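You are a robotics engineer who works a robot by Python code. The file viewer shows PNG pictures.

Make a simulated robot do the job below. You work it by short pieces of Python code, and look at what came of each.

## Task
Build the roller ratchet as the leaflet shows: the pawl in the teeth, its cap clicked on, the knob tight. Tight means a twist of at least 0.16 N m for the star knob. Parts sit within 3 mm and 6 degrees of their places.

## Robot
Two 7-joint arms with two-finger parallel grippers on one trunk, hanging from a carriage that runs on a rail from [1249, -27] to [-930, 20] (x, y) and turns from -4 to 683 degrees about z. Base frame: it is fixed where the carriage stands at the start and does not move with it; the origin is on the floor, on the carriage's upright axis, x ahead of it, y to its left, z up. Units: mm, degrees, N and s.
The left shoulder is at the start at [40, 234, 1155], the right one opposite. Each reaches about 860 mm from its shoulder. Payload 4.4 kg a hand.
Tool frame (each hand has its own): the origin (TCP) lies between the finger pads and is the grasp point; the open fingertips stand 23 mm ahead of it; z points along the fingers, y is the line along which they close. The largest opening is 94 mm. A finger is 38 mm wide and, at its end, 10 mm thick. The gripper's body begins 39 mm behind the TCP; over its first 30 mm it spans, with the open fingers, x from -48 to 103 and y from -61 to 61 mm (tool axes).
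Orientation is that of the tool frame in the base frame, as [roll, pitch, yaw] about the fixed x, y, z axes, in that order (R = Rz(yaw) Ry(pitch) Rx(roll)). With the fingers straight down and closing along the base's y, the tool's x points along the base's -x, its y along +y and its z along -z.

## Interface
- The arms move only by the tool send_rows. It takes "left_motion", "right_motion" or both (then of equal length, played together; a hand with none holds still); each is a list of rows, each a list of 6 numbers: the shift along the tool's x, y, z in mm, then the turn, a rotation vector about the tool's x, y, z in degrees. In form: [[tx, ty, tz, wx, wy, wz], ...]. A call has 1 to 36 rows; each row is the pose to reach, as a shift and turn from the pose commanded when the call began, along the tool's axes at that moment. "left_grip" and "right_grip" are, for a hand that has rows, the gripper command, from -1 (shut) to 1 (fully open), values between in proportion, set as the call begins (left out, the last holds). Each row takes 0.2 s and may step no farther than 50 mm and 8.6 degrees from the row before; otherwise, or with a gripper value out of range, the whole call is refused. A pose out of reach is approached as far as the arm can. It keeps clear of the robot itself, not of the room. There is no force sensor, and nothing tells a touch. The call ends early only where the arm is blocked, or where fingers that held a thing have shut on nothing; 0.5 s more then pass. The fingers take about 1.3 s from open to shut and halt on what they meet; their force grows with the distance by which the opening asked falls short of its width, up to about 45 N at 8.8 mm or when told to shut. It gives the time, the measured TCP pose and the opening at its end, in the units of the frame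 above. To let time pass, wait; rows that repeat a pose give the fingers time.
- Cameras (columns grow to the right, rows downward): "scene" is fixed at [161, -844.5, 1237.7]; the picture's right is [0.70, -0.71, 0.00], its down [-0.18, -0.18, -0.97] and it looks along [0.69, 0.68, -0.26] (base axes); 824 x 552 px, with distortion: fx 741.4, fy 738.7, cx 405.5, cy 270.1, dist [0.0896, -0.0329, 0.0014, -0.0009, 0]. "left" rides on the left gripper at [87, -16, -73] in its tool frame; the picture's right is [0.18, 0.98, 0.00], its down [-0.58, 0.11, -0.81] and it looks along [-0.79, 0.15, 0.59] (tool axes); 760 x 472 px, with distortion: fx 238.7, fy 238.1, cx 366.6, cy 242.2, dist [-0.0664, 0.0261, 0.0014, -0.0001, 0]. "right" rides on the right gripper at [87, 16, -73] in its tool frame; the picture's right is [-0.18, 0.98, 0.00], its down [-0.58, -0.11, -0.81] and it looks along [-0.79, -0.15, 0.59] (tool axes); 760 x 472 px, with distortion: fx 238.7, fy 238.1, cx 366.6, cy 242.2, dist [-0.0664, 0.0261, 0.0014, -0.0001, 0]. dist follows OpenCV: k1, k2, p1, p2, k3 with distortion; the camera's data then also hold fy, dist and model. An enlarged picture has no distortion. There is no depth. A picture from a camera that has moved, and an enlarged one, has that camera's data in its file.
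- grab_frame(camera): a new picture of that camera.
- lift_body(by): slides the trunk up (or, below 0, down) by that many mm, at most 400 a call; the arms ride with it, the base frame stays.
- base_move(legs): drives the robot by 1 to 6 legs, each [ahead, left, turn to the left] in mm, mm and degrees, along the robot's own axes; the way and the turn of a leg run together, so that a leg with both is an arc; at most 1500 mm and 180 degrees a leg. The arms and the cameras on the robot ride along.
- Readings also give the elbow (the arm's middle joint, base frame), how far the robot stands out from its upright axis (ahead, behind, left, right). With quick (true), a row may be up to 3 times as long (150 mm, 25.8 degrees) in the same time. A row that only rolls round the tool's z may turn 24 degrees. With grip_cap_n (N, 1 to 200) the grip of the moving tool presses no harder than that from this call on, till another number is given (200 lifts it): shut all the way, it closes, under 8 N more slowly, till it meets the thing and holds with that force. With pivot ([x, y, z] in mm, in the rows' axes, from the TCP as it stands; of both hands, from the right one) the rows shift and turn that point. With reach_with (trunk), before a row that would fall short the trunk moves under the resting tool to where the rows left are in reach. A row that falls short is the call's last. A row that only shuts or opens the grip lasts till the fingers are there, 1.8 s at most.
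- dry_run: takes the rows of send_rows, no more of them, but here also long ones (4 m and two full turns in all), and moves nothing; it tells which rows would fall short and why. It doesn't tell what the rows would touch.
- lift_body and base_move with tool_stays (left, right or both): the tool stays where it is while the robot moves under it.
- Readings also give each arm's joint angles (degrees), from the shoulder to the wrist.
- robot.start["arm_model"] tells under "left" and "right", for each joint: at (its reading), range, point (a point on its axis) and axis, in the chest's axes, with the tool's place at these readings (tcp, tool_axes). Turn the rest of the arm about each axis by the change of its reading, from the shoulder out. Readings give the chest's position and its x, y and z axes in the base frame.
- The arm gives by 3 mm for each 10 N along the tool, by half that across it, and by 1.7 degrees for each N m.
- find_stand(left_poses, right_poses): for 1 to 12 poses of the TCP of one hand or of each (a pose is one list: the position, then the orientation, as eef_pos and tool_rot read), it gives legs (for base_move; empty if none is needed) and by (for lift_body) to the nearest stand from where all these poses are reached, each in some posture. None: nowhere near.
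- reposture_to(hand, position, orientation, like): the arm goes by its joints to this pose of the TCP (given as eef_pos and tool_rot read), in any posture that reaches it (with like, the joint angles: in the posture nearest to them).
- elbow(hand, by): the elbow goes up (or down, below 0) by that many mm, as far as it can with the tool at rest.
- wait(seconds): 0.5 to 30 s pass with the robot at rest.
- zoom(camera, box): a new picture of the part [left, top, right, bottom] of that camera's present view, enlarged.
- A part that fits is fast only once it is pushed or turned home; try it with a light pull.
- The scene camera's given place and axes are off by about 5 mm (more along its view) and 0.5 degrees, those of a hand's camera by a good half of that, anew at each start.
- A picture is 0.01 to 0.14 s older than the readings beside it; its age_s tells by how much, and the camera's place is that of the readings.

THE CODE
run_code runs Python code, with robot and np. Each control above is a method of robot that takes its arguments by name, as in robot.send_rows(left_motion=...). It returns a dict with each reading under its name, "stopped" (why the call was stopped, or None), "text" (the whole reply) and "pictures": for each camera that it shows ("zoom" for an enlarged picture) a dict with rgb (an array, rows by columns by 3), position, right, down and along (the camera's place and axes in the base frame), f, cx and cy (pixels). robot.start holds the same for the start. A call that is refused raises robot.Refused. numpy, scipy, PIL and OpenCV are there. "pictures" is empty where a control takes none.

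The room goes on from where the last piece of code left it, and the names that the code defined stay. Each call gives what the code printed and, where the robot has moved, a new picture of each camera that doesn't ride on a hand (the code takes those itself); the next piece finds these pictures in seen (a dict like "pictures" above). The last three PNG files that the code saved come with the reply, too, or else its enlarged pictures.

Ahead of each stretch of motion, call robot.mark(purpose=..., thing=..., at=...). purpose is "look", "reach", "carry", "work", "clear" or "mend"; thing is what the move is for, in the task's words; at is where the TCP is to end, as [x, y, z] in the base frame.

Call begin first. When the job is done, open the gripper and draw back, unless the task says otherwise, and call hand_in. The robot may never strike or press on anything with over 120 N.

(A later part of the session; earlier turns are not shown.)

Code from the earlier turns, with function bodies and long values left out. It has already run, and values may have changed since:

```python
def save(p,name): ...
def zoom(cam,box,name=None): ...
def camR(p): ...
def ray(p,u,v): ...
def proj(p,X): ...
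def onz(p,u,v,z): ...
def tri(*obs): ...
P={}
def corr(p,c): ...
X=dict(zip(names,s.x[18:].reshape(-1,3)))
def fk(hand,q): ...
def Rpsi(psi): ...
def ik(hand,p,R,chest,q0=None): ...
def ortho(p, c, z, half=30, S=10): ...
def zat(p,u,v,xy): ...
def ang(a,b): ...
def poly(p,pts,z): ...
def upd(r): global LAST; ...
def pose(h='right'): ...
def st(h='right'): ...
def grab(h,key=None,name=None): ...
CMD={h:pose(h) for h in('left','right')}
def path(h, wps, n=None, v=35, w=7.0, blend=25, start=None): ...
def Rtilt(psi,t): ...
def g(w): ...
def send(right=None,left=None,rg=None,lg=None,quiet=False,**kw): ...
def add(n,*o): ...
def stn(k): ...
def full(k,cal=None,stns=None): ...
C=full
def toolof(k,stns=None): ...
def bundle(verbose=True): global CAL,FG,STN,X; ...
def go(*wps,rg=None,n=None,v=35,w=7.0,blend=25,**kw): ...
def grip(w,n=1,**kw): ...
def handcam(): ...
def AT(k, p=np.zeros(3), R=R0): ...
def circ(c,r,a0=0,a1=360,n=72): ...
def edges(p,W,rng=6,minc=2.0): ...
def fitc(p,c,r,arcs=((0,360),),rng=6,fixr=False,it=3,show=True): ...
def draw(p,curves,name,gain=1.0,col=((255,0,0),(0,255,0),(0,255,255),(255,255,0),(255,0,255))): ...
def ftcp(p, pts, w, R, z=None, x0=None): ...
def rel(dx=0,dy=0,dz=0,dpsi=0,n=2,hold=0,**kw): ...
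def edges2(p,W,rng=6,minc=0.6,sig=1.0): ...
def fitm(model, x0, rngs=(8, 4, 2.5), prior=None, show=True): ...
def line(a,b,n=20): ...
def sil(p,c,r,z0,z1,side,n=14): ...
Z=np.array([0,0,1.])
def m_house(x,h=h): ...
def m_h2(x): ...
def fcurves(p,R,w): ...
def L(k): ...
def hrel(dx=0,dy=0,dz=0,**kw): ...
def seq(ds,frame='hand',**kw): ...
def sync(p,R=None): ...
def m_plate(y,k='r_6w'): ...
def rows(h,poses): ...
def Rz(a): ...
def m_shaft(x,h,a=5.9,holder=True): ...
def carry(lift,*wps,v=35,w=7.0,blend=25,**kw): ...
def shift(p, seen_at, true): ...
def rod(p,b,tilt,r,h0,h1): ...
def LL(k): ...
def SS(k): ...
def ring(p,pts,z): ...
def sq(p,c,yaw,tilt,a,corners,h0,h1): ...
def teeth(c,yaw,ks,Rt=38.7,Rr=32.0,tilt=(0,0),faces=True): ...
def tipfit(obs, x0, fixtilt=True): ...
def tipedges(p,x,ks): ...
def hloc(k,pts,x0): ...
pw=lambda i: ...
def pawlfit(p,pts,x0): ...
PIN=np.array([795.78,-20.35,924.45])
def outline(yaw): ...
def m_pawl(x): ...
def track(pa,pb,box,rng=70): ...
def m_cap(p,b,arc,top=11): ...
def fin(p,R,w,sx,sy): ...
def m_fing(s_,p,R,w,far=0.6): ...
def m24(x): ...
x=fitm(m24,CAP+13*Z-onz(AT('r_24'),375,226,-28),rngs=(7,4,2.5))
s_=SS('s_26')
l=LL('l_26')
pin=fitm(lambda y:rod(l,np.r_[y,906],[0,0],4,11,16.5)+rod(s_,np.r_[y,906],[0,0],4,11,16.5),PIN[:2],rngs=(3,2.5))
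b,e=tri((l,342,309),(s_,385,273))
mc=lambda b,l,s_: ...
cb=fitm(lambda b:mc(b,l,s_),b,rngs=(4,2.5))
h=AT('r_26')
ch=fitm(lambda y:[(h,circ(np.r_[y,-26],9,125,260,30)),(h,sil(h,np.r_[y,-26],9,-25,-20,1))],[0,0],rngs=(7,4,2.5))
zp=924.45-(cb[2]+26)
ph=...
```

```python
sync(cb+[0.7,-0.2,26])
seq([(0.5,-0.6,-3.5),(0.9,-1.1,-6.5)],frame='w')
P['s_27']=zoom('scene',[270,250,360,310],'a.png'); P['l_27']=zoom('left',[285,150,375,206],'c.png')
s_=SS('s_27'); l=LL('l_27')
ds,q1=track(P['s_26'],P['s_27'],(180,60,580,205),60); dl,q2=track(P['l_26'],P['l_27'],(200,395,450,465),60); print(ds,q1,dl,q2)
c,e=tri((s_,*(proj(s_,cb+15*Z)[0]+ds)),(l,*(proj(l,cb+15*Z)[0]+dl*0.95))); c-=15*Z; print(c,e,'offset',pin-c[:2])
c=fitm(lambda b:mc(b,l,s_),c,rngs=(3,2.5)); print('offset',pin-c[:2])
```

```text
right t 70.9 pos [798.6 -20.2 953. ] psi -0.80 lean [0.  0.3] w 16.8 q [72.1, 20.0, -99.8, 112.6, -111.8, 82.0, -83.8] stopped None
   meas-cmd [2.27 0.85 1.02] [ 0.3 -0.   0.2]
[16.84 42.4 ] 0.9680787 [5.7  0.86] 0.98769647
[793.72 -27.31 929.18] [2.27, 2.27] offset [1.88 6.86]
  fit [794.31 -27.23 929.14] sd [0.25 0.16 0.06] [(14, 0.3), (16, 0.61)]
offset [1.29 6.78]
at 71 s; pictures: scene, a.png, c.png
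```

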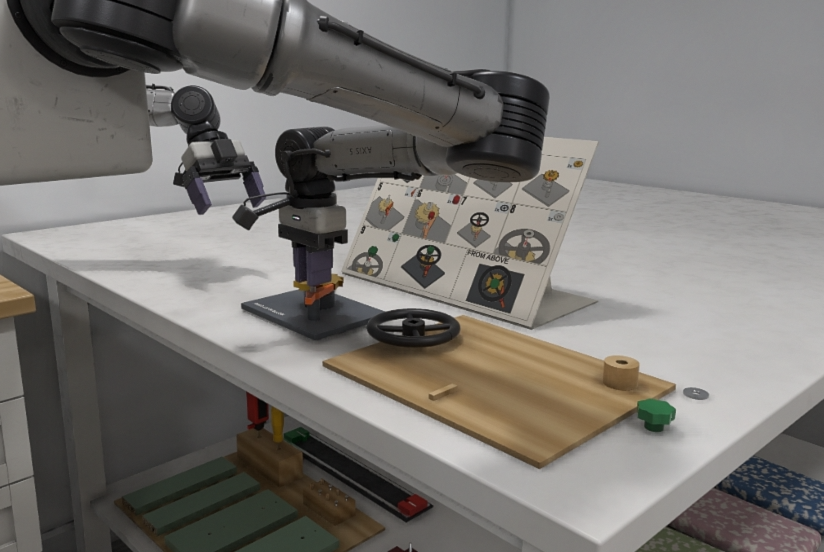

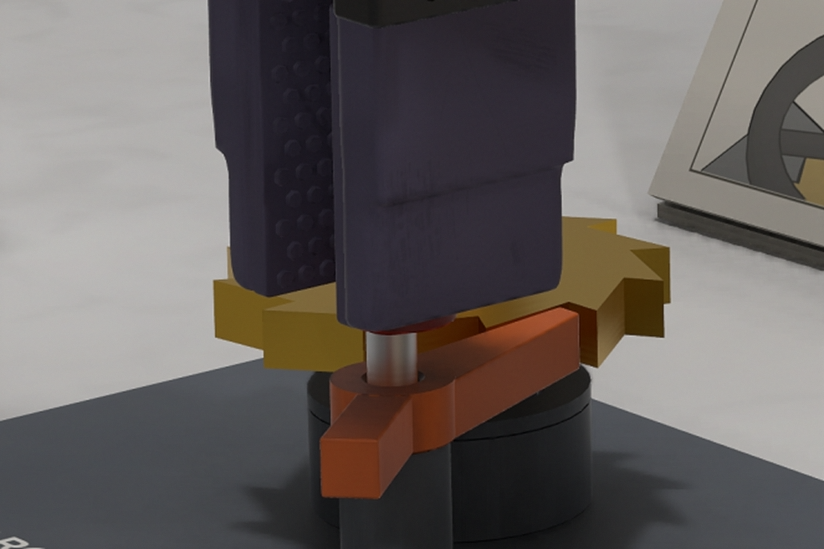

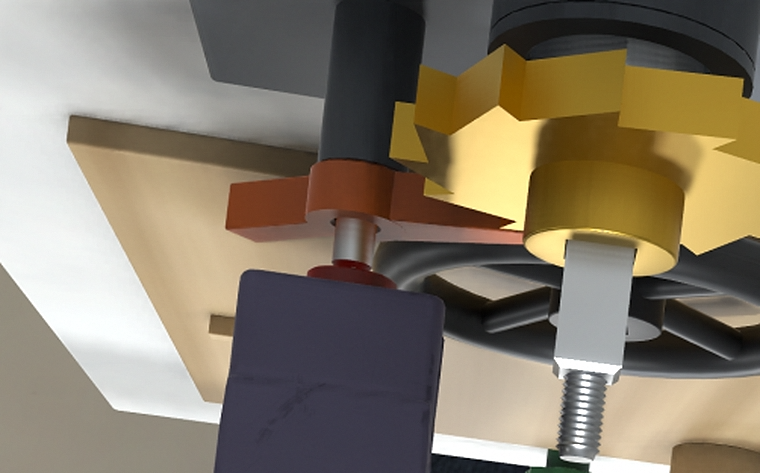

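```python
b,e=tri((l,352,278),(s_,402,315.5)); print(b,e)
c=fitm(lambda b:mc(b,l,s_),b+[0,.5,-.2],rngs=(3,2.5)); print('offset',pin-c[:2])
P['r_27']=zoom('right',[275,100,455,235]); h=AT('r_27')
zp=924.45-(c[2]+26)
mp=lambda y:[(h,sil(h,np.r_[y,0],9,zp-45,zp-32,sd)) for sd in(1,-1)]+[(h,circ(np.r_[y,zp-19],10,130,210,20))]
ph=fitm(mp,ch+pin-c[:2],rngs=(6,4,2.5)); print('hand offset',ph-ch); draw(h,[w for _,w in mp(ph)],'b.png',1.8)
```

```text
[795.95 -22.77 925.77] [0.27, 0.27]
  fit [795.5  -22.71 925.81] sd [0.13 0.12 0.05] [(30, 0.43), (30, 0.59)]
offset [0.1  2.26]
  fit [-1.07  1.73] sd [0.07 0.05] [(11, 0.22), (14, 0.28), (17, 0.46)]
hand offset [-0.37  1.5 ]
at 71 s; pictures: b.png
```

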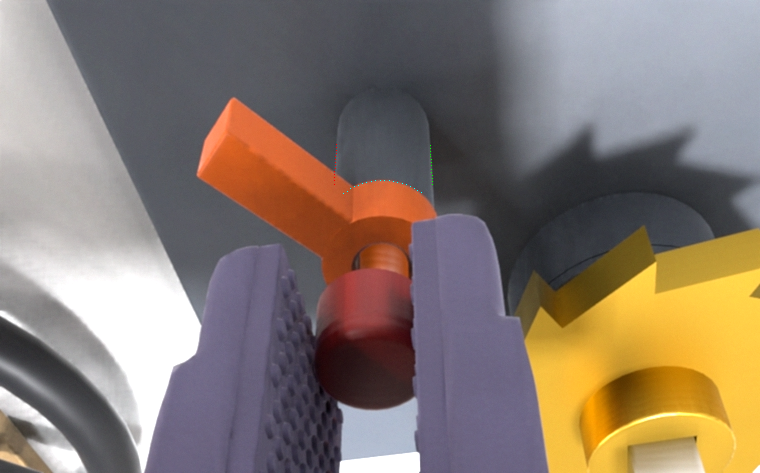

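```python
seq([(0,0.5,-0.2),(0,1.0,-0.4)],frame='w')
P['s_28']=zoom('scene',[270,250,360,310],'a.png'); P['l_28']=zoom('left',[285,150,375,206],'c.png'); P['r_28']=zoom('right',[275,100,455,235])
s_=SS('s_28'); l=LL('l_28'); h=AT('r_28')
ds,q1=track(P['s_27'],P['s_28'],(200,100,590,205),25); dl,q2=track(P['l_27'],P['l_28'],(228,262,300,310),15); print(ds,q1,dl,q2)
c2,e=tri((s_,*(proj(s_,c)[0]+ds)),(l,*(proj(l,c)[0]+dl))); print(c2,e,'offset',pin-c2[:2])
zp=924.45-(c2[2]+26)
ph=fitm(mp,ch+pin-c2[:2],rngs=(6,4,2.5)); print('hand offset',ph-ch)
```

```text
right t 71.6 pos [798.2 -18.9 952.8] psi -0.80 lean [0.  0.3] w 16.8 q [72.1, 19.8, -99.8, 112.4, -111.8, 82.0, -83.8] stopped None
   meas-cmd [1.87 1.15 1.22] [ 0.3 -0.   0.2]
[-5.01 -1.03] 0.9987174 [-0.22 -2.9 ] 0.9966136
[795.55 -21.32 925.63] [0.05, 0.05] offset [0.05 0.87]
  fit [-1.07  0.37] sd [0.06 0.04] [(12, 0.22), (14, 0.28), (19, 0.49)]
hand offset [-0.38  0.13]
at 72 s; pictures: scene, a.png, c.png
```

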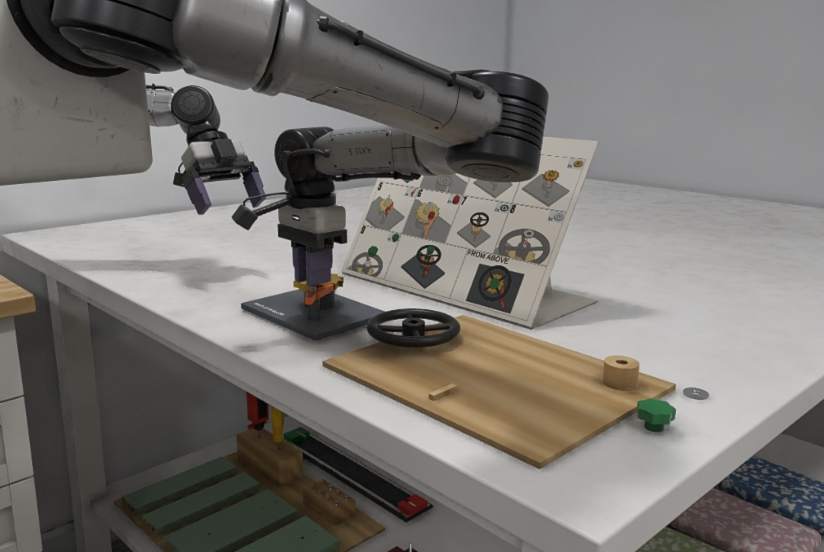

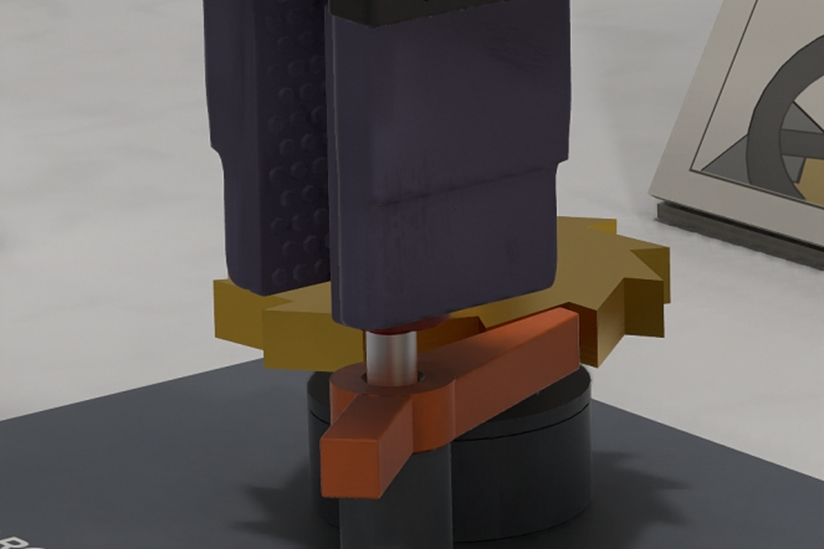

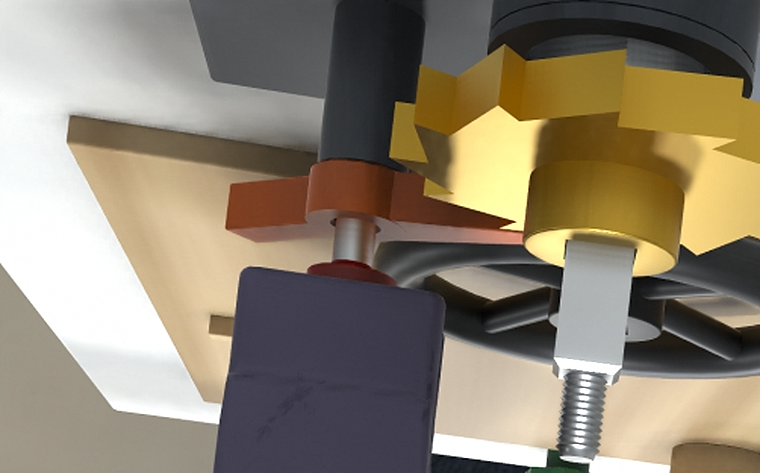

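```python
sync(c2+[0.7,-0.2,26])
robot.mark(purpose='work',thing='cap',at=[796,-21,941])
seq([(0,0.2,-1.5),(0,0.3,-3.5),(0,0.3,-6),(0,0.3,-9),(0,0.3,-12),(0,0.3,-15)],frame='w')
P['s_29']=zoom('scene',[270,250,360,310],'a.png'); P['l_29']=zoom('left',[285,150,375,206],'c.png'); P['r_29']=zoom('right',[275,100,455,235]); draw(AT('r_29'),[],'b.png',1.8)
ds,q1=track(P['s_28'],P['s_29'],(200,100,590,205),100); print(ds,q1,ds[1]/6.1)
```

```text
right t 72.9 pos [798.8 -17.9 942.7] psi -0.80 lean [-0.1  0.2] w 16.8 q [71.2, 19.6, -100.3, 111.6, -112.7, 81.4, -84.0] stopped None
   meas-cmd [2.55 3.32 6.07] [0.2 0.1 0.2]
[-2.38 55.85] 0.9229462 9.155985239099284
at 73 s; pictures: scene, a.png, c.png, b.png
```

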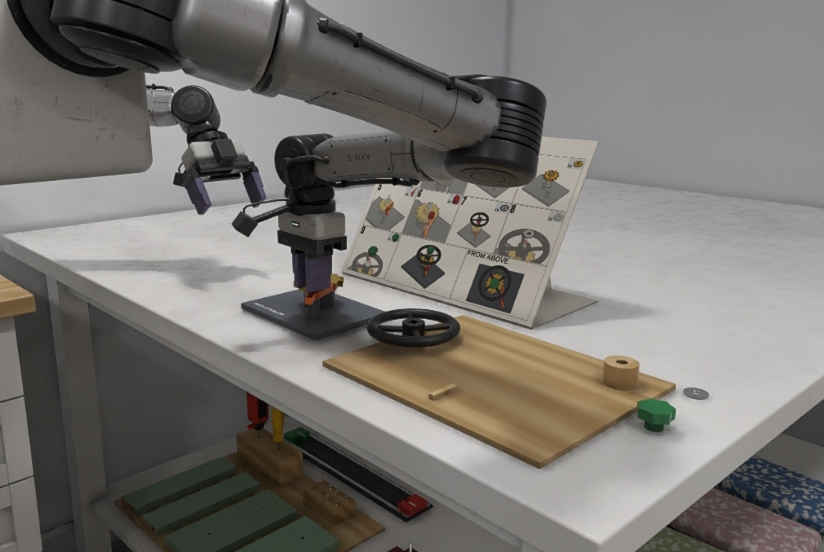

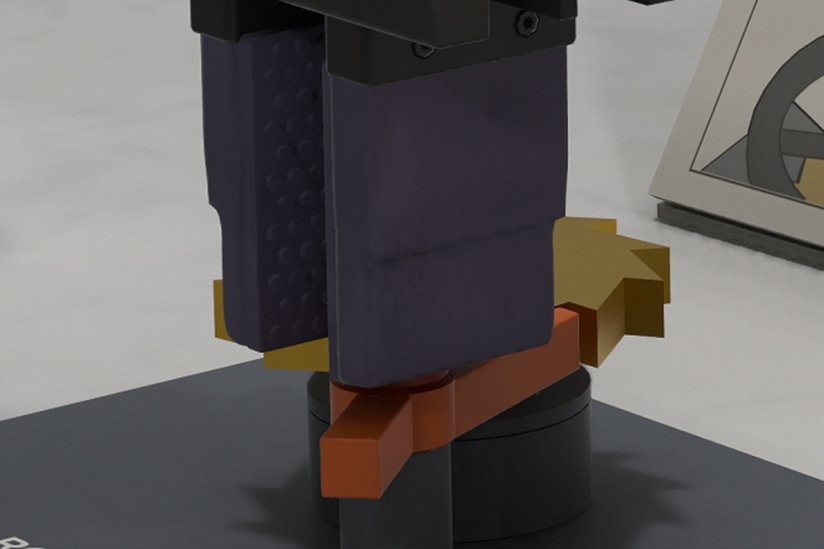

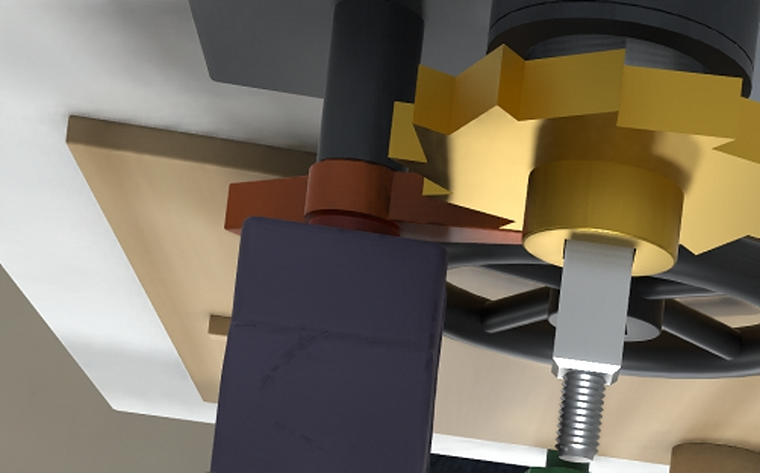

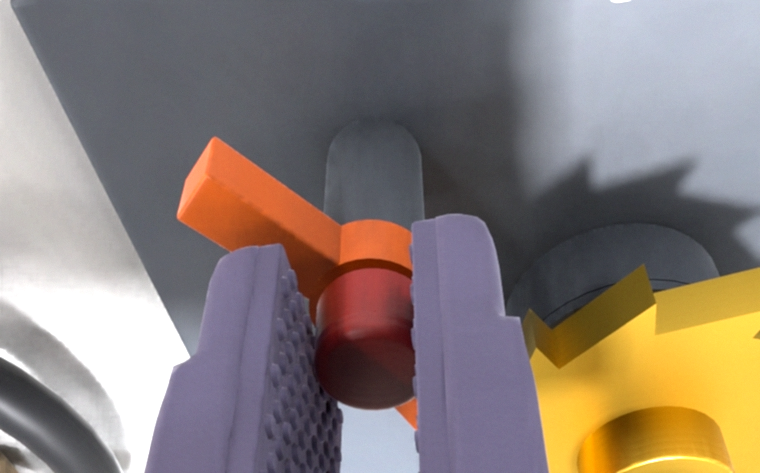

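```python
seq([(0,0,-2.5),(0,0,-5)],frame='w')
P['s_30']=zoom('scene',[270,250,360,310],'a.png'); P['l_30']=zoom('left',[285,150,375,206],'c.png'); P['r_30']=zoom('right',[275,100,455,235]); draw(AT('r_30'),[],'b.png',1.8)
ds,q1=track(P['s_29'],P['s_30'],(180,10,590,205),30); print(ds,q1,ds[1]/6.1)
print(track(P['r_29'],P['r_30'],(325,330,405,415),15), track(P['r_28'],P['r_30'],(325,330,405,415),15))
```

```text
right t 73.5 pos [798.9 -17.9 942.6] psi -0.80 lean [-0.1  0.3] w 16.8 q [71.2, 19.5, -100.3, 111.5, -112.7, 81.4, -84.0] stopped None
   meas-cmd [ 2.65  3.32 10.97] [0.3 0.1 0.2]
[0.02 0.05] 0.99950594 0.00816328054080244
(array([-0.08,  0.11]), np.float32(0.9983514)) (array([-0.48,  0.09]), np.float32(0.96610767))
at 74 s; pictures: scene, a.png, c.png, b.png
```

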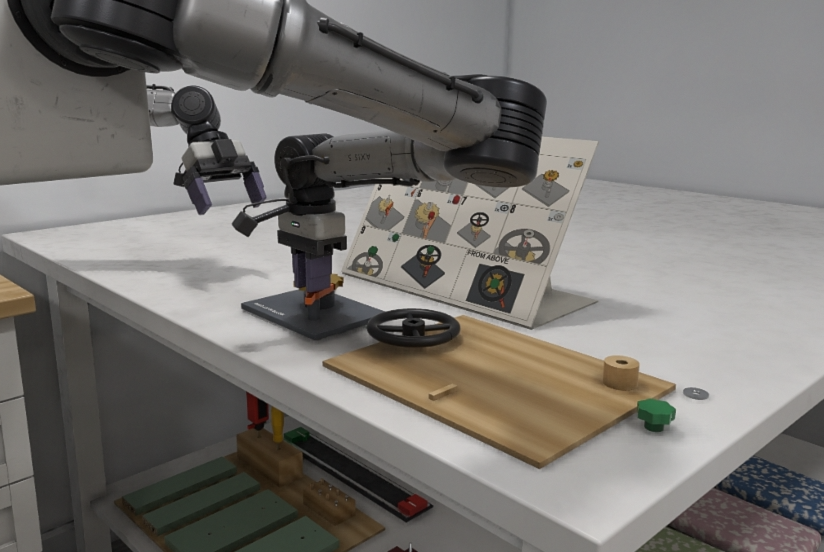

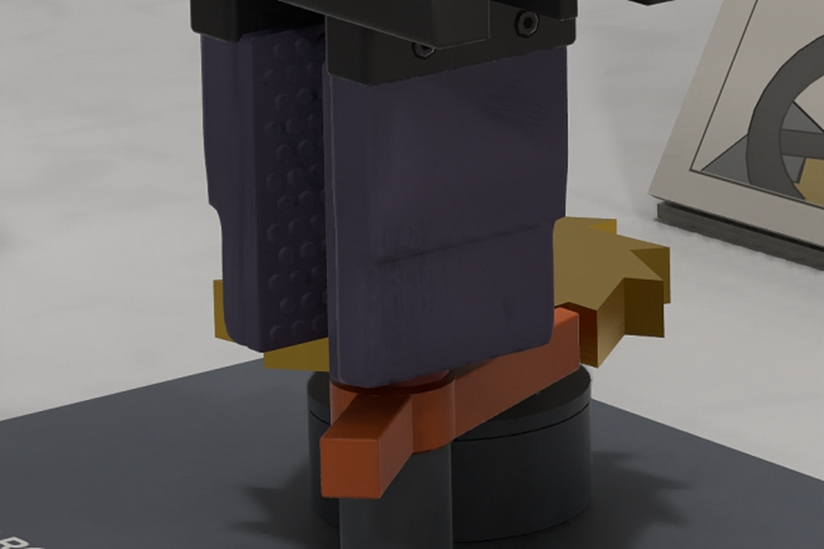

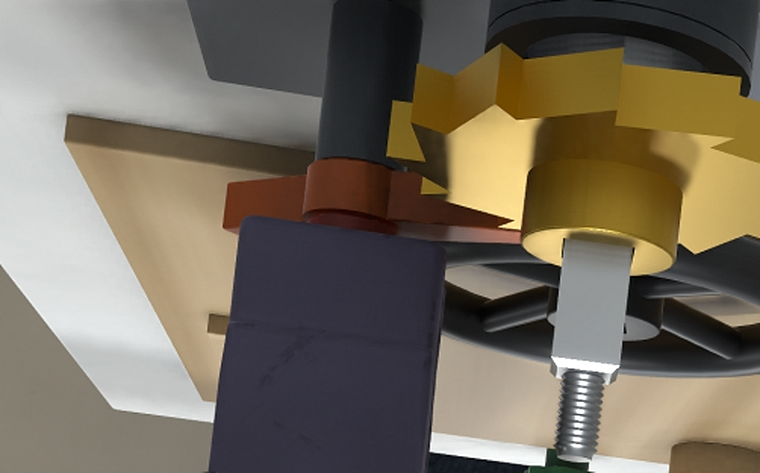

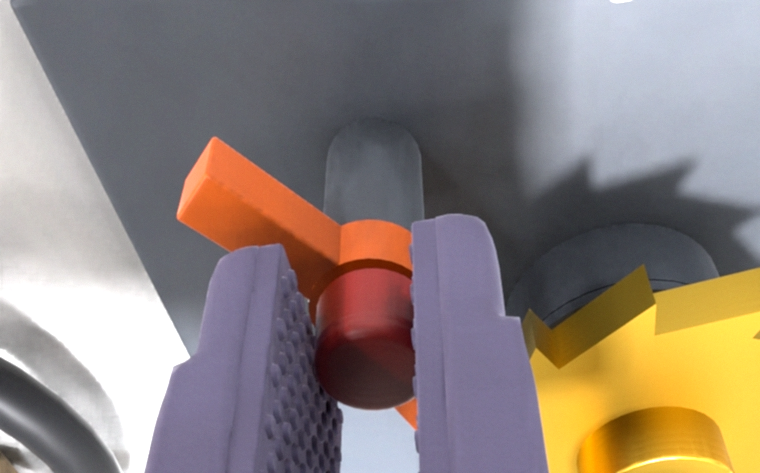

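```python
seq([(0,0,5),(0,0,9.5),(0,0,11.5),(0,0,12.6)],frame='w')
P['s_31']=zoom('scene',[270,250,360,310],'a.png'); P['l_31']=zoom('left',[285,150,375,206],'c.png'); P['r_31']=zoom('right',[275,100,455,235])
ds,q1=track(P['s_30'],P['s_31'],(180,35,590,205),30); print('hand rise mm',-ds[1]/6.1,ds)
print('cap in hand',track(P['r_30'],P['r_31'],(325,330,405,415),15))
print('plate',track(P['s_30'],P['s_31'],(310,410,620,530),10))
for k in('l_29','l_30','l_31'): print(k,track(P['l_28'],P[k],(530,200,690,460),10))
```

```text
right t 74.4 pos [798.8 -17.9 942.7] psi -0.80 lean [0.  0.3] w 16.8 q [71.3, 19.6, -100.3, 111.7, -112.7, 81.4, -83.9] stopped None
   meas-cmd [ 2.55  3.32 -1.53] [ 0.3 -0.   0.2]
hand rise mm -0.014630325260709544 [-0.34  0.09]
cap in hand (array([0.09, 0.03]), np.float32(0.99829113))
plate (array([ 0.02, -0.  ]), np.float32(0.9972678))
l_29 (array([-0.87, -0.24]), np.float32(0.9905994))
l_30 (array([-2.19, -0.9 ]), np.float32(0.9868667))
l_31 (array([ 0.24, -1.2 ]), np.float32(0.99082106))
at 74 s; pictures: scene, a.png, c.png
```

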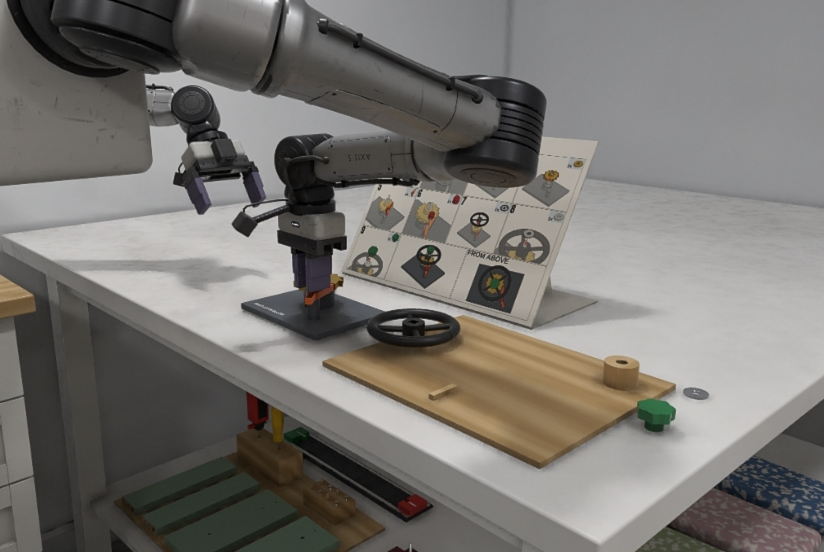

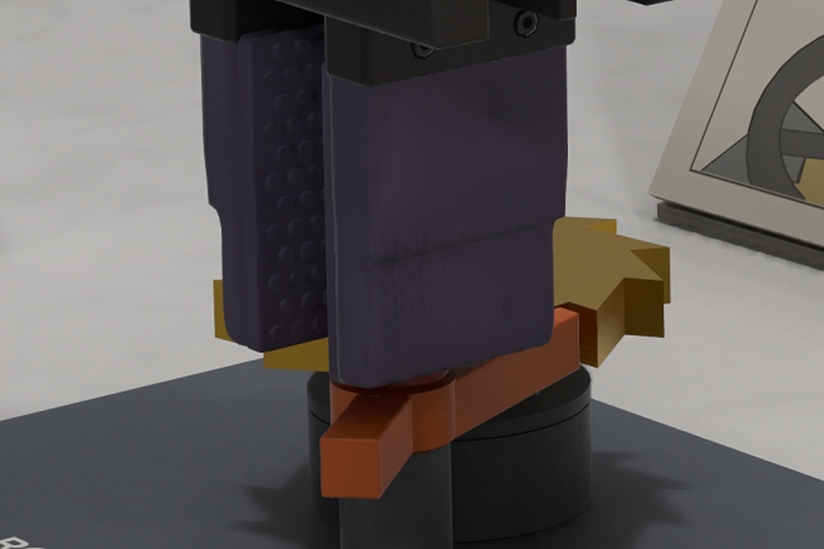

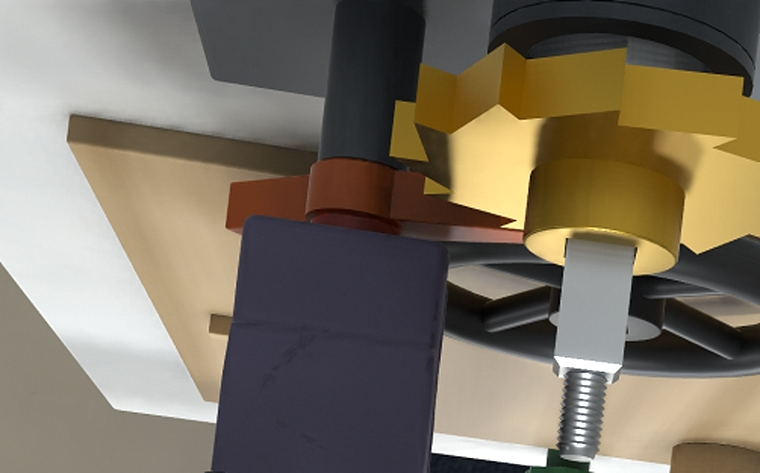

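```python
seq([(0,0,1.4)],frame='w')
P['s_32']=zoom('scene',[270,250,360,310],'a.png'); P['l_32']=zoom('left',[285,150,375,206]); P['r_32']=zoom('right',[275,100,455,235])
ds,q1=track(P['s_30'],P['s_32'],(180,35,590,205),30); print('hand rise mm',-ds[1]/6.1,ds)
print('cap in hand',track(P['r_30'],P['r_32'],(325,330,405,415),15))
print('plate',track(P['s_30'],P['s_32'],(310,410,620,530),10))
print(track(P['l_28'],P['l_32'],(530,200,690,460),10))
P['s_32w']=zoom('scene',[350,290,480,375],'b.png'); save(P['r_1wheel'],'c.png')
```

```text
right t 75.0 pos [797.3 -19.7 947.1] psi -0.80 lean [-0.1  0.3] w 16.8 q [71.6, 19.7, -100.1, 111.9, -112.4, 81.6, -83.9] stopped None
   meas-cmd [1.05 1.52 1.47] [0.3 0.1 0.2]
hand rise mm 3.837549002444158 [ -1.23 -23.41]
cap in hand (array([0.04, 0.13]), np.float32(0.9678568))
plate (array([ 0.03, -0.04]), np.float32(0.99392015))
(array([-0.  , -1.49]), np.float32(0.9907028))
at 75 s; pictures: scene, a.png, b.png, c.png
```

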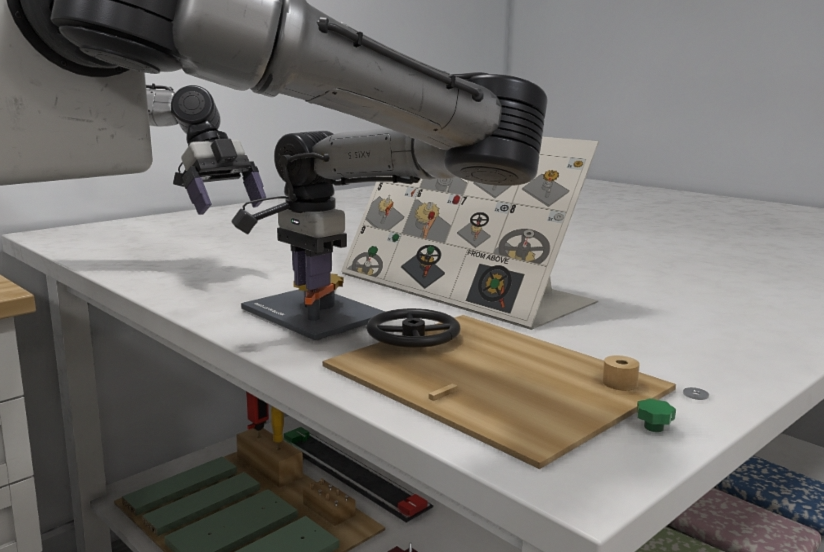

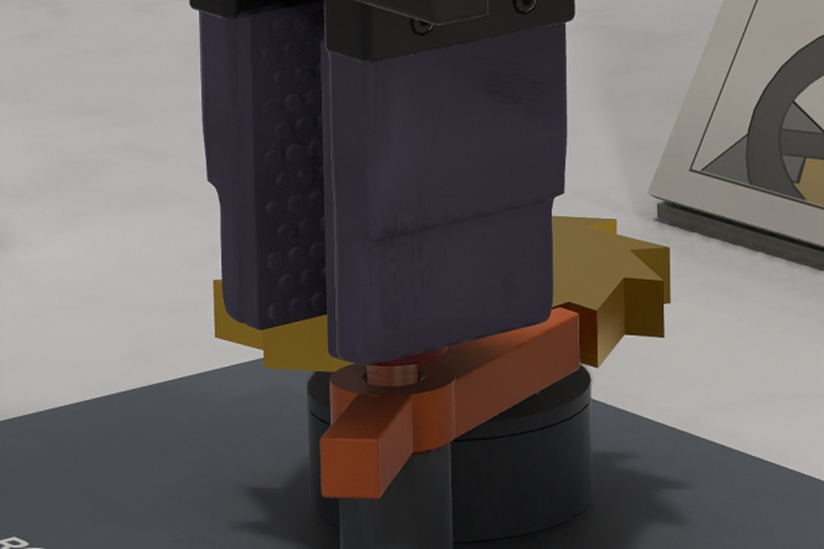

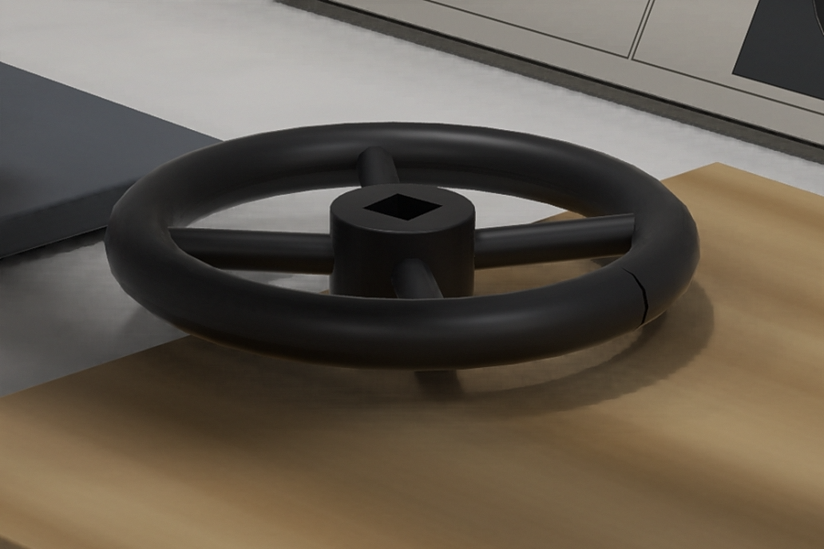

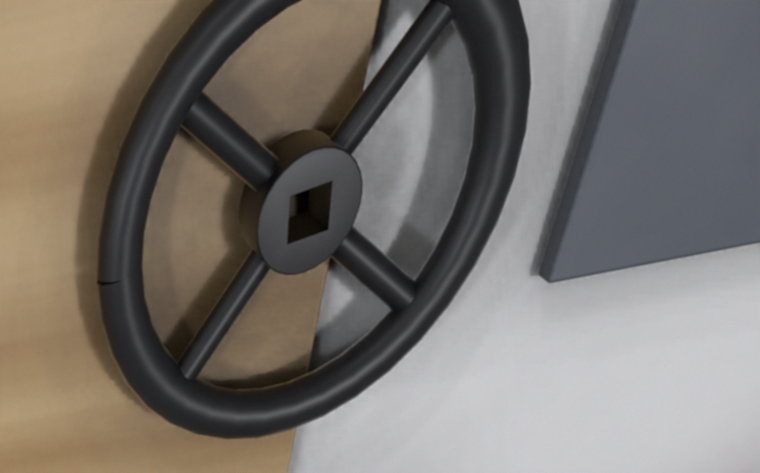

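```python
ZF=CMD['right'][0][2]-3.84   # command at which the cap is home with no load
robot.mark(purpose='mend',thing='cap',at=[796,-21,942])
seq([(0,0,4),(0,0,9),(0,0,11),(0,0,8.5),(0,0,5.8)],frame='w')
P['s_33']=zoom('scene',[270,250,360,310],'a.png'); P['l_33']=zoom('left',[285,150,375,206],'c.png'); P['r_33']=zoom('right',[275,100,455,235])
s_=SS('s_33'); l=LL('l_33'); h=AT('r_33')
ds,q1=track(P['s_28'],P['s_33'],(200,100,590,205),25); dl,q2=track(P['l_28'],P['l_33'],(228,262,300,310),15); print(ds,q1,dl,q2)
c3,e=tri((s_,*(proj(s_,c2)[0]+ds)),(l,*(proj(l,c2)[0]+dl))); print(c3,e,'offset',pin-c3[:2])
zp=924.45-(c3[2]+26)
ph=fitm(mp,ch+pin-c3[:2],rngs=(6,4,2.5)); print('hand offset',ph-ch)
```

```text
right t 76.4 pos [798.8 -19.  952.4] psi -0.80 lean [0.  0.3] w 16.8 q [72.0, 19.7, -99.8, 112.3, -111.8, 82.0, -83.8] stopped None
   meas-cmd [2.55 2.22 0.97] [ 0.3 -0.   0.2]
[-3.59 -0.23] 0.9965221 [-0.9  -2.59] 0.98997694
[795.45 -20.44 925.43] [0.08, 0.08] offset [ 0.15 -0.01]
  fit [-1.09 -0.39] sd [0.07 0.04] [(10, 0.13), (14, 0.25), (18, 0.5)]
hand offset [-0.39 -0.62]
at 76 s; pictures: scene, a.png, c.png
```

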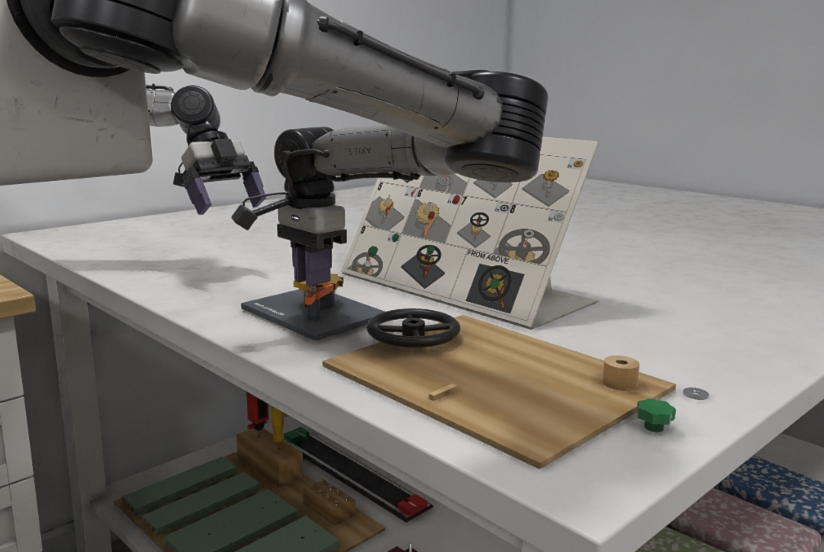

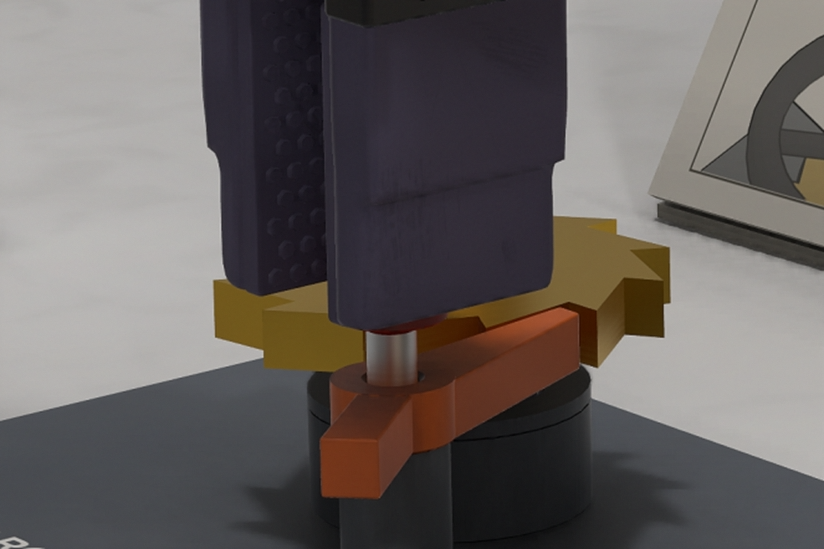

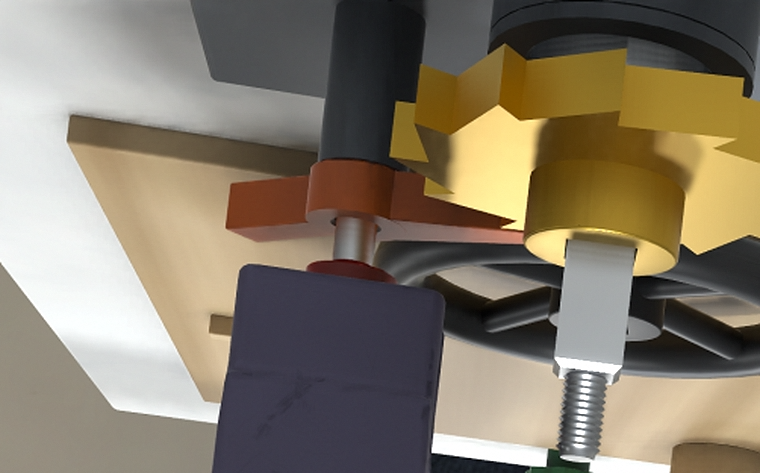

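```python
robot.mark(purpose='work',thing='cap',at=[796,-21,942])
d=ZF-CMD['right'][0][2]; print(d)
seq([(0,0,-1.5),(0,0,-4),(0,0,-7),(0,0,d-1),(0,0,d-4.5),(0,0,d-8),(0,0,d-10.5)],frame='w')
P['s_34']=zoom('scene',[270,250,360,310])
ds,q1=track(P['s_30'],P['s_34'],(180,35,590,205),30); print('pressed: hand rise mm',-ds[1]/6.1,ds)
if abs(ds[1])<2:
    seq([(0,0,5),(0,0,9.5),(0,0,11.3),(0,0,12.3)],frame='w')
P['s_35']=zoom('scene',[270,250,360,310],'a.png'); P['r_35']=zoom('right',[275,100,455,235])
ds,q1=track(P['s_30'],P['s_35'],(180,35,590,205),30); print('pulled: hand rise mm',-ds[1]/6.1,ds)
print('cap in hand',track(P['r_30'],P['r_35'],(325,330,405,415),15))
p=C('s_32w'); W=poly(p,[(365,208),(398,193),(442,205),(409,221)],891.8)
p=C('r_1wheel'); W=poly(p,[(290,195),(333,181),(328,229),(287,244)],891.8)
poly(p,[(190,112),(408,298)],880);poly(p,[(445,10),(187,368)],880)
p=C('s_32w'); a=X['wheel']+16*np.array([np.cos(np.radians(233)),np.sin(np.radians(233)),0]); print(zat(p,413,258,a))
```

```text
-9.639999999999986
right t 78.0 pos [798.8 -19.  941.7] psi -0.70 lean [-0.1  0.4] w 16.8 q [71.2, 19.6, -100.3, 111.6, -112.8, 81.2, -84.1] stopped None
   meas-cmd [ 2.55  2.22 10.41] [0.4  0.09 0.3 ]
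pressed: hand rise mm -0.06343530826881284 [0.36 0.39]
right t 78.9 pos [798.7 -19.  941.7] psi -0.90 lean [0.11 0.4 ] w 16.8 q [71.3, 19.7, -100.4, 111.8, -112.9, 81.3, -83.9] stopped None
   meas-cmd [ 2.45  2.22 -1.89] [ 0.4  -0.11  0.1 ]
pulled: hand rise mm -0.10271259018632233 [0.01 0.63]
cap in hand (array([0.1 , 0.03]), np.float32(0.9981597))
   [ 847.37 -162.64  891.8 ] len 12.4 ang 8.7
   [ 859.6  -160.77  891.8 ] len 12.2 ang -83.9
   [ 860.9  -172.93  891.8 ] len 12.8 ang -170.1
   [ 848.29 -175.13  891.8 ] len 12.5 ang 94.2
   [ 852.17 -174.27  891.8 ] len 12.9 ang 94.5
   [ 851.17 -161.46  891.8 ] len 12.3 ang 5.1
   [ 863.37 -160.37  891.8 ] len 12.5 ang -83.1
   [ 864.88 -172.8   891.8 ] len 12.8 ang -173.4
   [ 828.55 -205.42  880.  ] len 102.3 ang 52.0
   [ 891.55 -124.84  880.  ] len 102.3 ang -128.0
   [ 819.66 -133.02  880.  ] len 101.5 ang -39.4
   [ 898.14 -197.42  880.  ] len 101.5 ang 140.6
[ 844.26 -180.35  885.7 ]
at 79 s; pictures: scene, a.png
```

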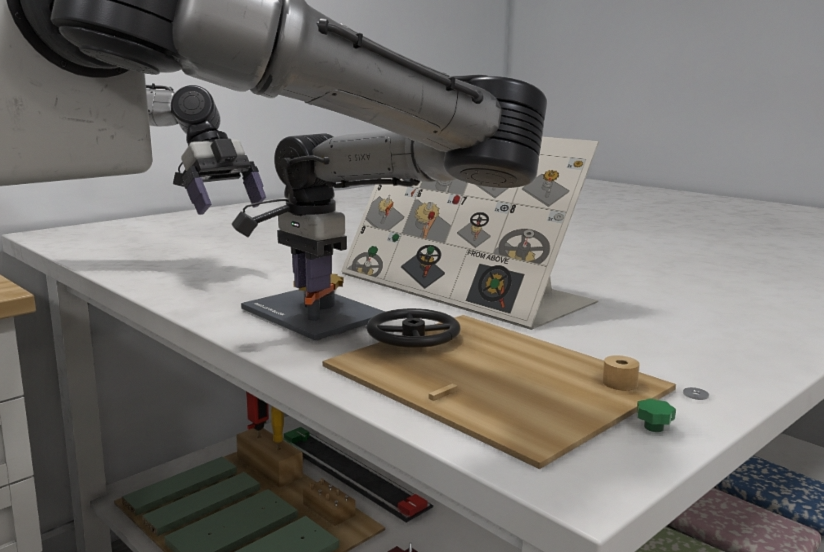

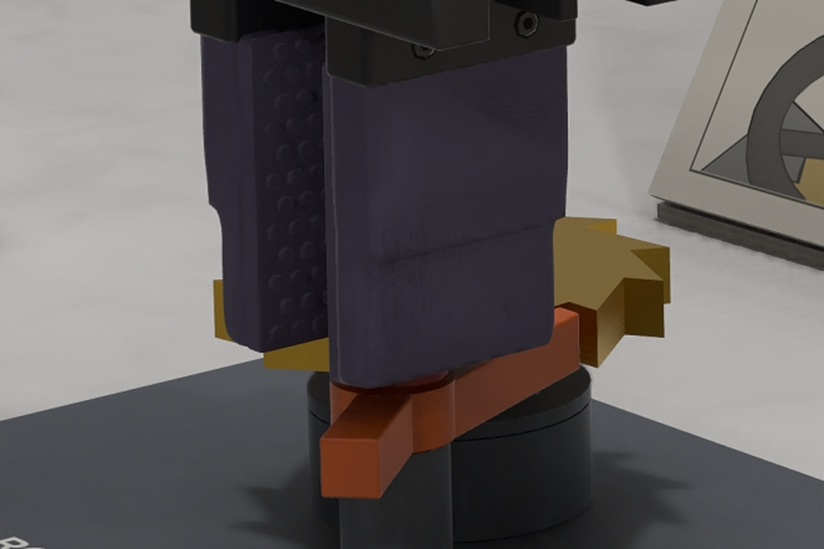

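```python
robot.mark(purpose='clear',thing='cap',at=[796,-21,975])
grip(47)
P['s_36']=zoom('scene',[250,250,380,330],'c.png')
s_=SS('s_36')
```

```text
right t 79.9 pos [798.2 -19.6 943.9] psi -0.80 lean [-0.2  0. ] w 46.8 q [71.5, 19.6, -100.3, 111.6, -112.3, 81.7, -84.1] stopped None
   meas-cmd [1.95 1.62 0.31] [0.  0.2 0.2]
at 80 s; pictures: scene, c.png
```

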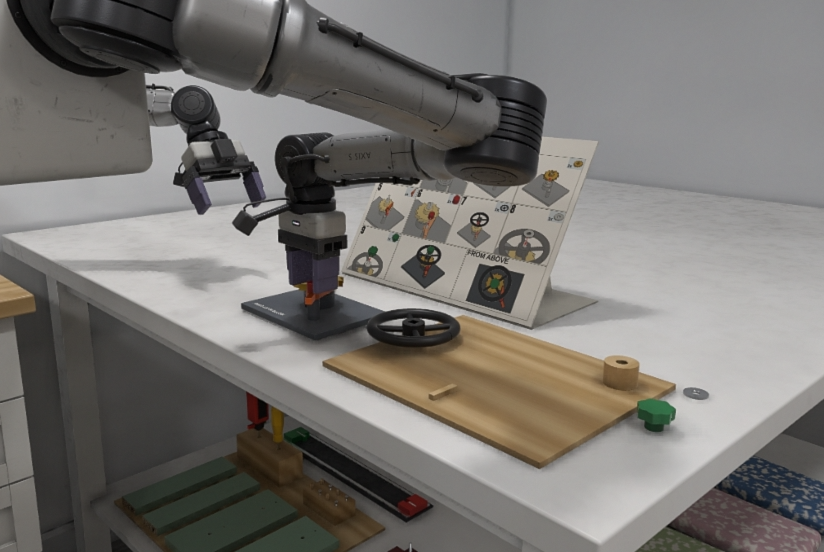

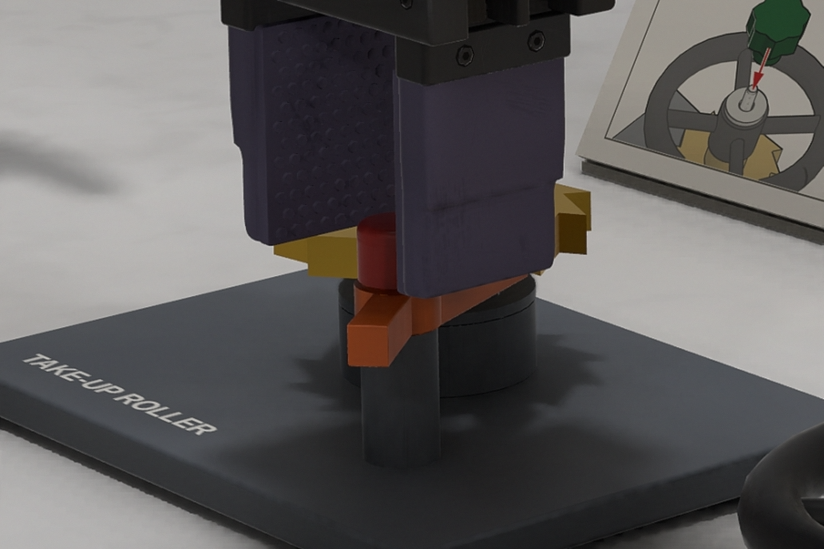

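```python
sync([796.2,-20.9,944.0])
robot.mark(purpose='reach',thing='handwheel',at=[854,-168,909])
go([796.2,-20.9,985,-1],[853,-168,970,6.7],[853,-168,917,6.7],blend=22,v=30)
P['s_37']=zoom('scene',[350,280,480,365],'a.png')
P['r_37']=zoom('right',[215,50,495,270]); draw(AT('r_37'),[],'b.png',1.8)
P['s_37b']=zoom('scene',[275,245,365,315],'c.png')
```

```text
right t 82.5 pos [ 854.4 -165.3  916.2] psi 6.80 lean [-0.02  0.2 ] w 46.8 q [71.4, 39.2, -101.5, 109.7, -112.1, 73.6, -111.8] stopped None
   meas-cmd [ 1.4  2.7 -0.8] [0.2  0.02 0.1 ]
at 83 s; pictures: scene, a.png, b.png, c.png
```

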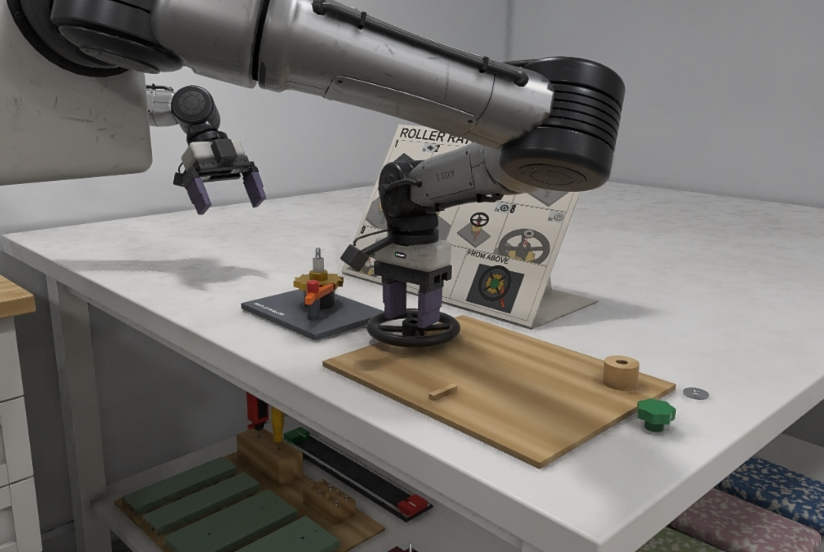

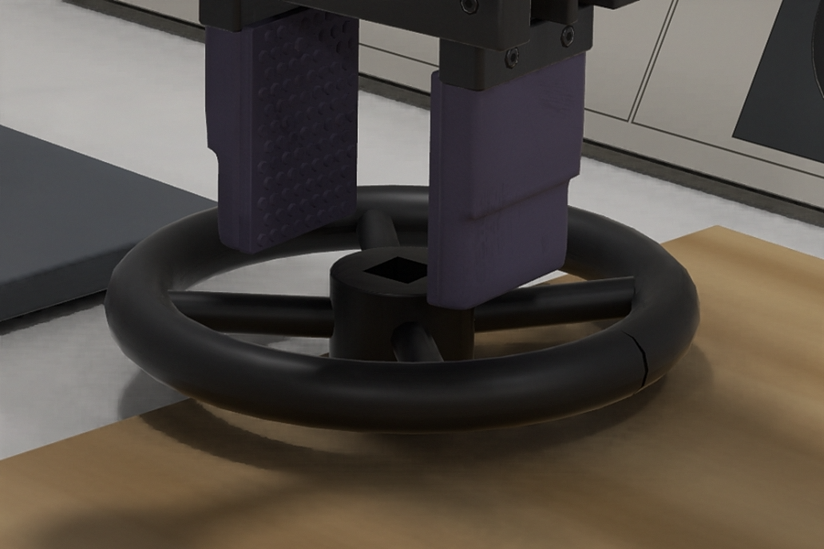

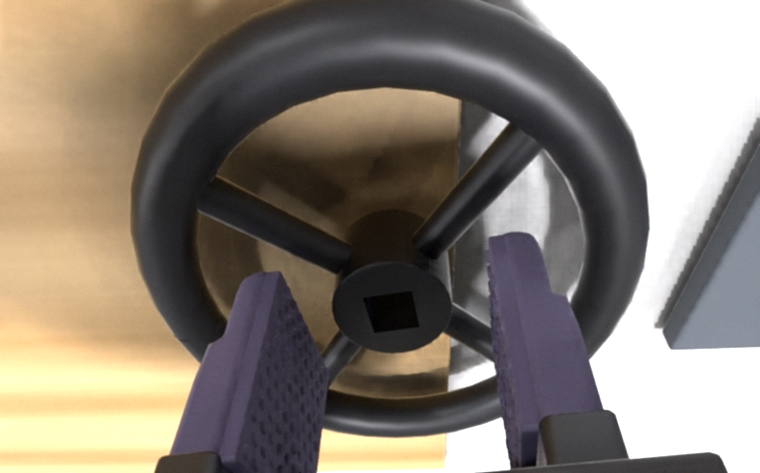

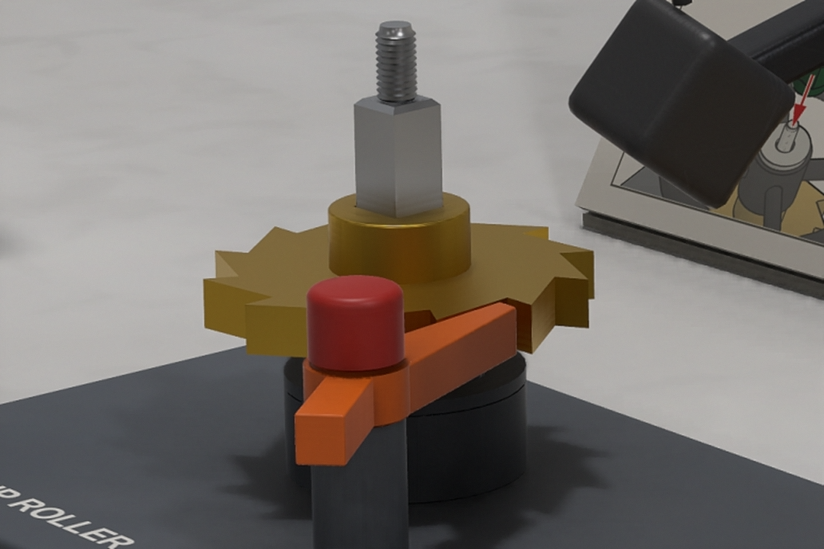

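```python
P['r_37z']=zoom('right',[300,180,420,260]); h=AT('r_37z'); s_=C('s_37')
for z in(916,917,918): print(ftcp(s_,[(1,1,251,254),(1,-1,427,303)],46.8,CMD['right'][1],z,CMD['right'][0])[0],X['wheel']-Rz(6.7)@onz(AT('r_37'),392,312.5,891.8-z))
def sqtop(c,yaw,a=6.3):
    v=[np.array(c[:3])+Rz(yaw)@[sx*a,sy*a,0] for sx,sy in((1,1),(-1,1),(-1,-1),(1,-1))]
    return [line(v[i]*.85+v[(i+1)%4]*.15,v[i]*.15+v[(i+1)%4]*.85,12) for i in range(4)]
def tube(p,a,b,r,side,n=14):
    t=(b-a)/np.linalg.norm(b-a); d=p['position']-a; d=d-t*(d@t); D=np.linalg.norm(d); u=d/D; v=np.cross(t,u)
    o=r*(u*r/D+side*v*np.sqrt(1-(r/D)**2)); return line(a+o,b+o,n)
def spokes(p,c,yaw,ks,r=4.5,dz=-11,r0=24,r1=44):
    return [(p,tube(p,c+dz*Z+Rz(yaw+k)@[r0,0,0],c+dz*Z+Rz(yaw+k)@[r1,0,0],r,sd)) for k in ks for sd in(1,-1)]
hw=AT('r_37')
mw=lambda x:[(h,W) for W in sqtop(np.r_[x[:2],-25.2],x[2])]+[(h,circ(np.r_[x[:2],-25.2],x[3],-100,80,40))]+spokes(hw,np.r_[x[:2],-25.2],x[2],(135,225),x[4],x[5])
x=fitm(mw,np.r_[onz(hw,392,312.5,-25.2)[:2],0,16,4.5,-11],rngs=(5,3,2.5)); draw(hw,[w for _,w in mw(x)],'b.png',2)
s2=SS('s_37b'); P['l_37']=zoom('left',[315,160,405,222]); l=LL('l_37')
y=fitm(lambda y:sq(s2,np.r_[y[:2],948.5],y[2],[0,0],6,[(-1,1),(-1,-1),(1,-1)],-16,-3)+sq(l,np.r_[y[:2],948.5],y[2],[0,0],6,[(-1,1),(1,1)],-16,-3),[842.0,24.5,1.5],rngs=(5,2.5))
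```

```text
[ 855.3  -162.64  916.  ] [ 853.39 -166.34  916.  ]
[ 853.32 -164.6   917.  ] [ 852.49 -166.24  917.  ]
[ 851.34 -166.56  918.  ] [ 851.59 -166.14  918.  ]
  fit [ 1.35 -1.74 -0.57 15.57  4.25 -9.08] sd [0.03 0.03 0.11 0.04 0.06 0.13] [(12, 0.42), (12, 0.29), (12, 0.58), (12, 0.47), (32, 0.22), (12, 0.26), (14, 0.47), (10, 0.76), (14, 0.76)]
  fit [842.72  25.1    1.74] sd [0.05 0.09 0.4 ] [(20, 0.02), (19, 0.22), (20, 0.01), (20, 0.23), (20, 0.27)]
at 83 s; pictures: b.png
```

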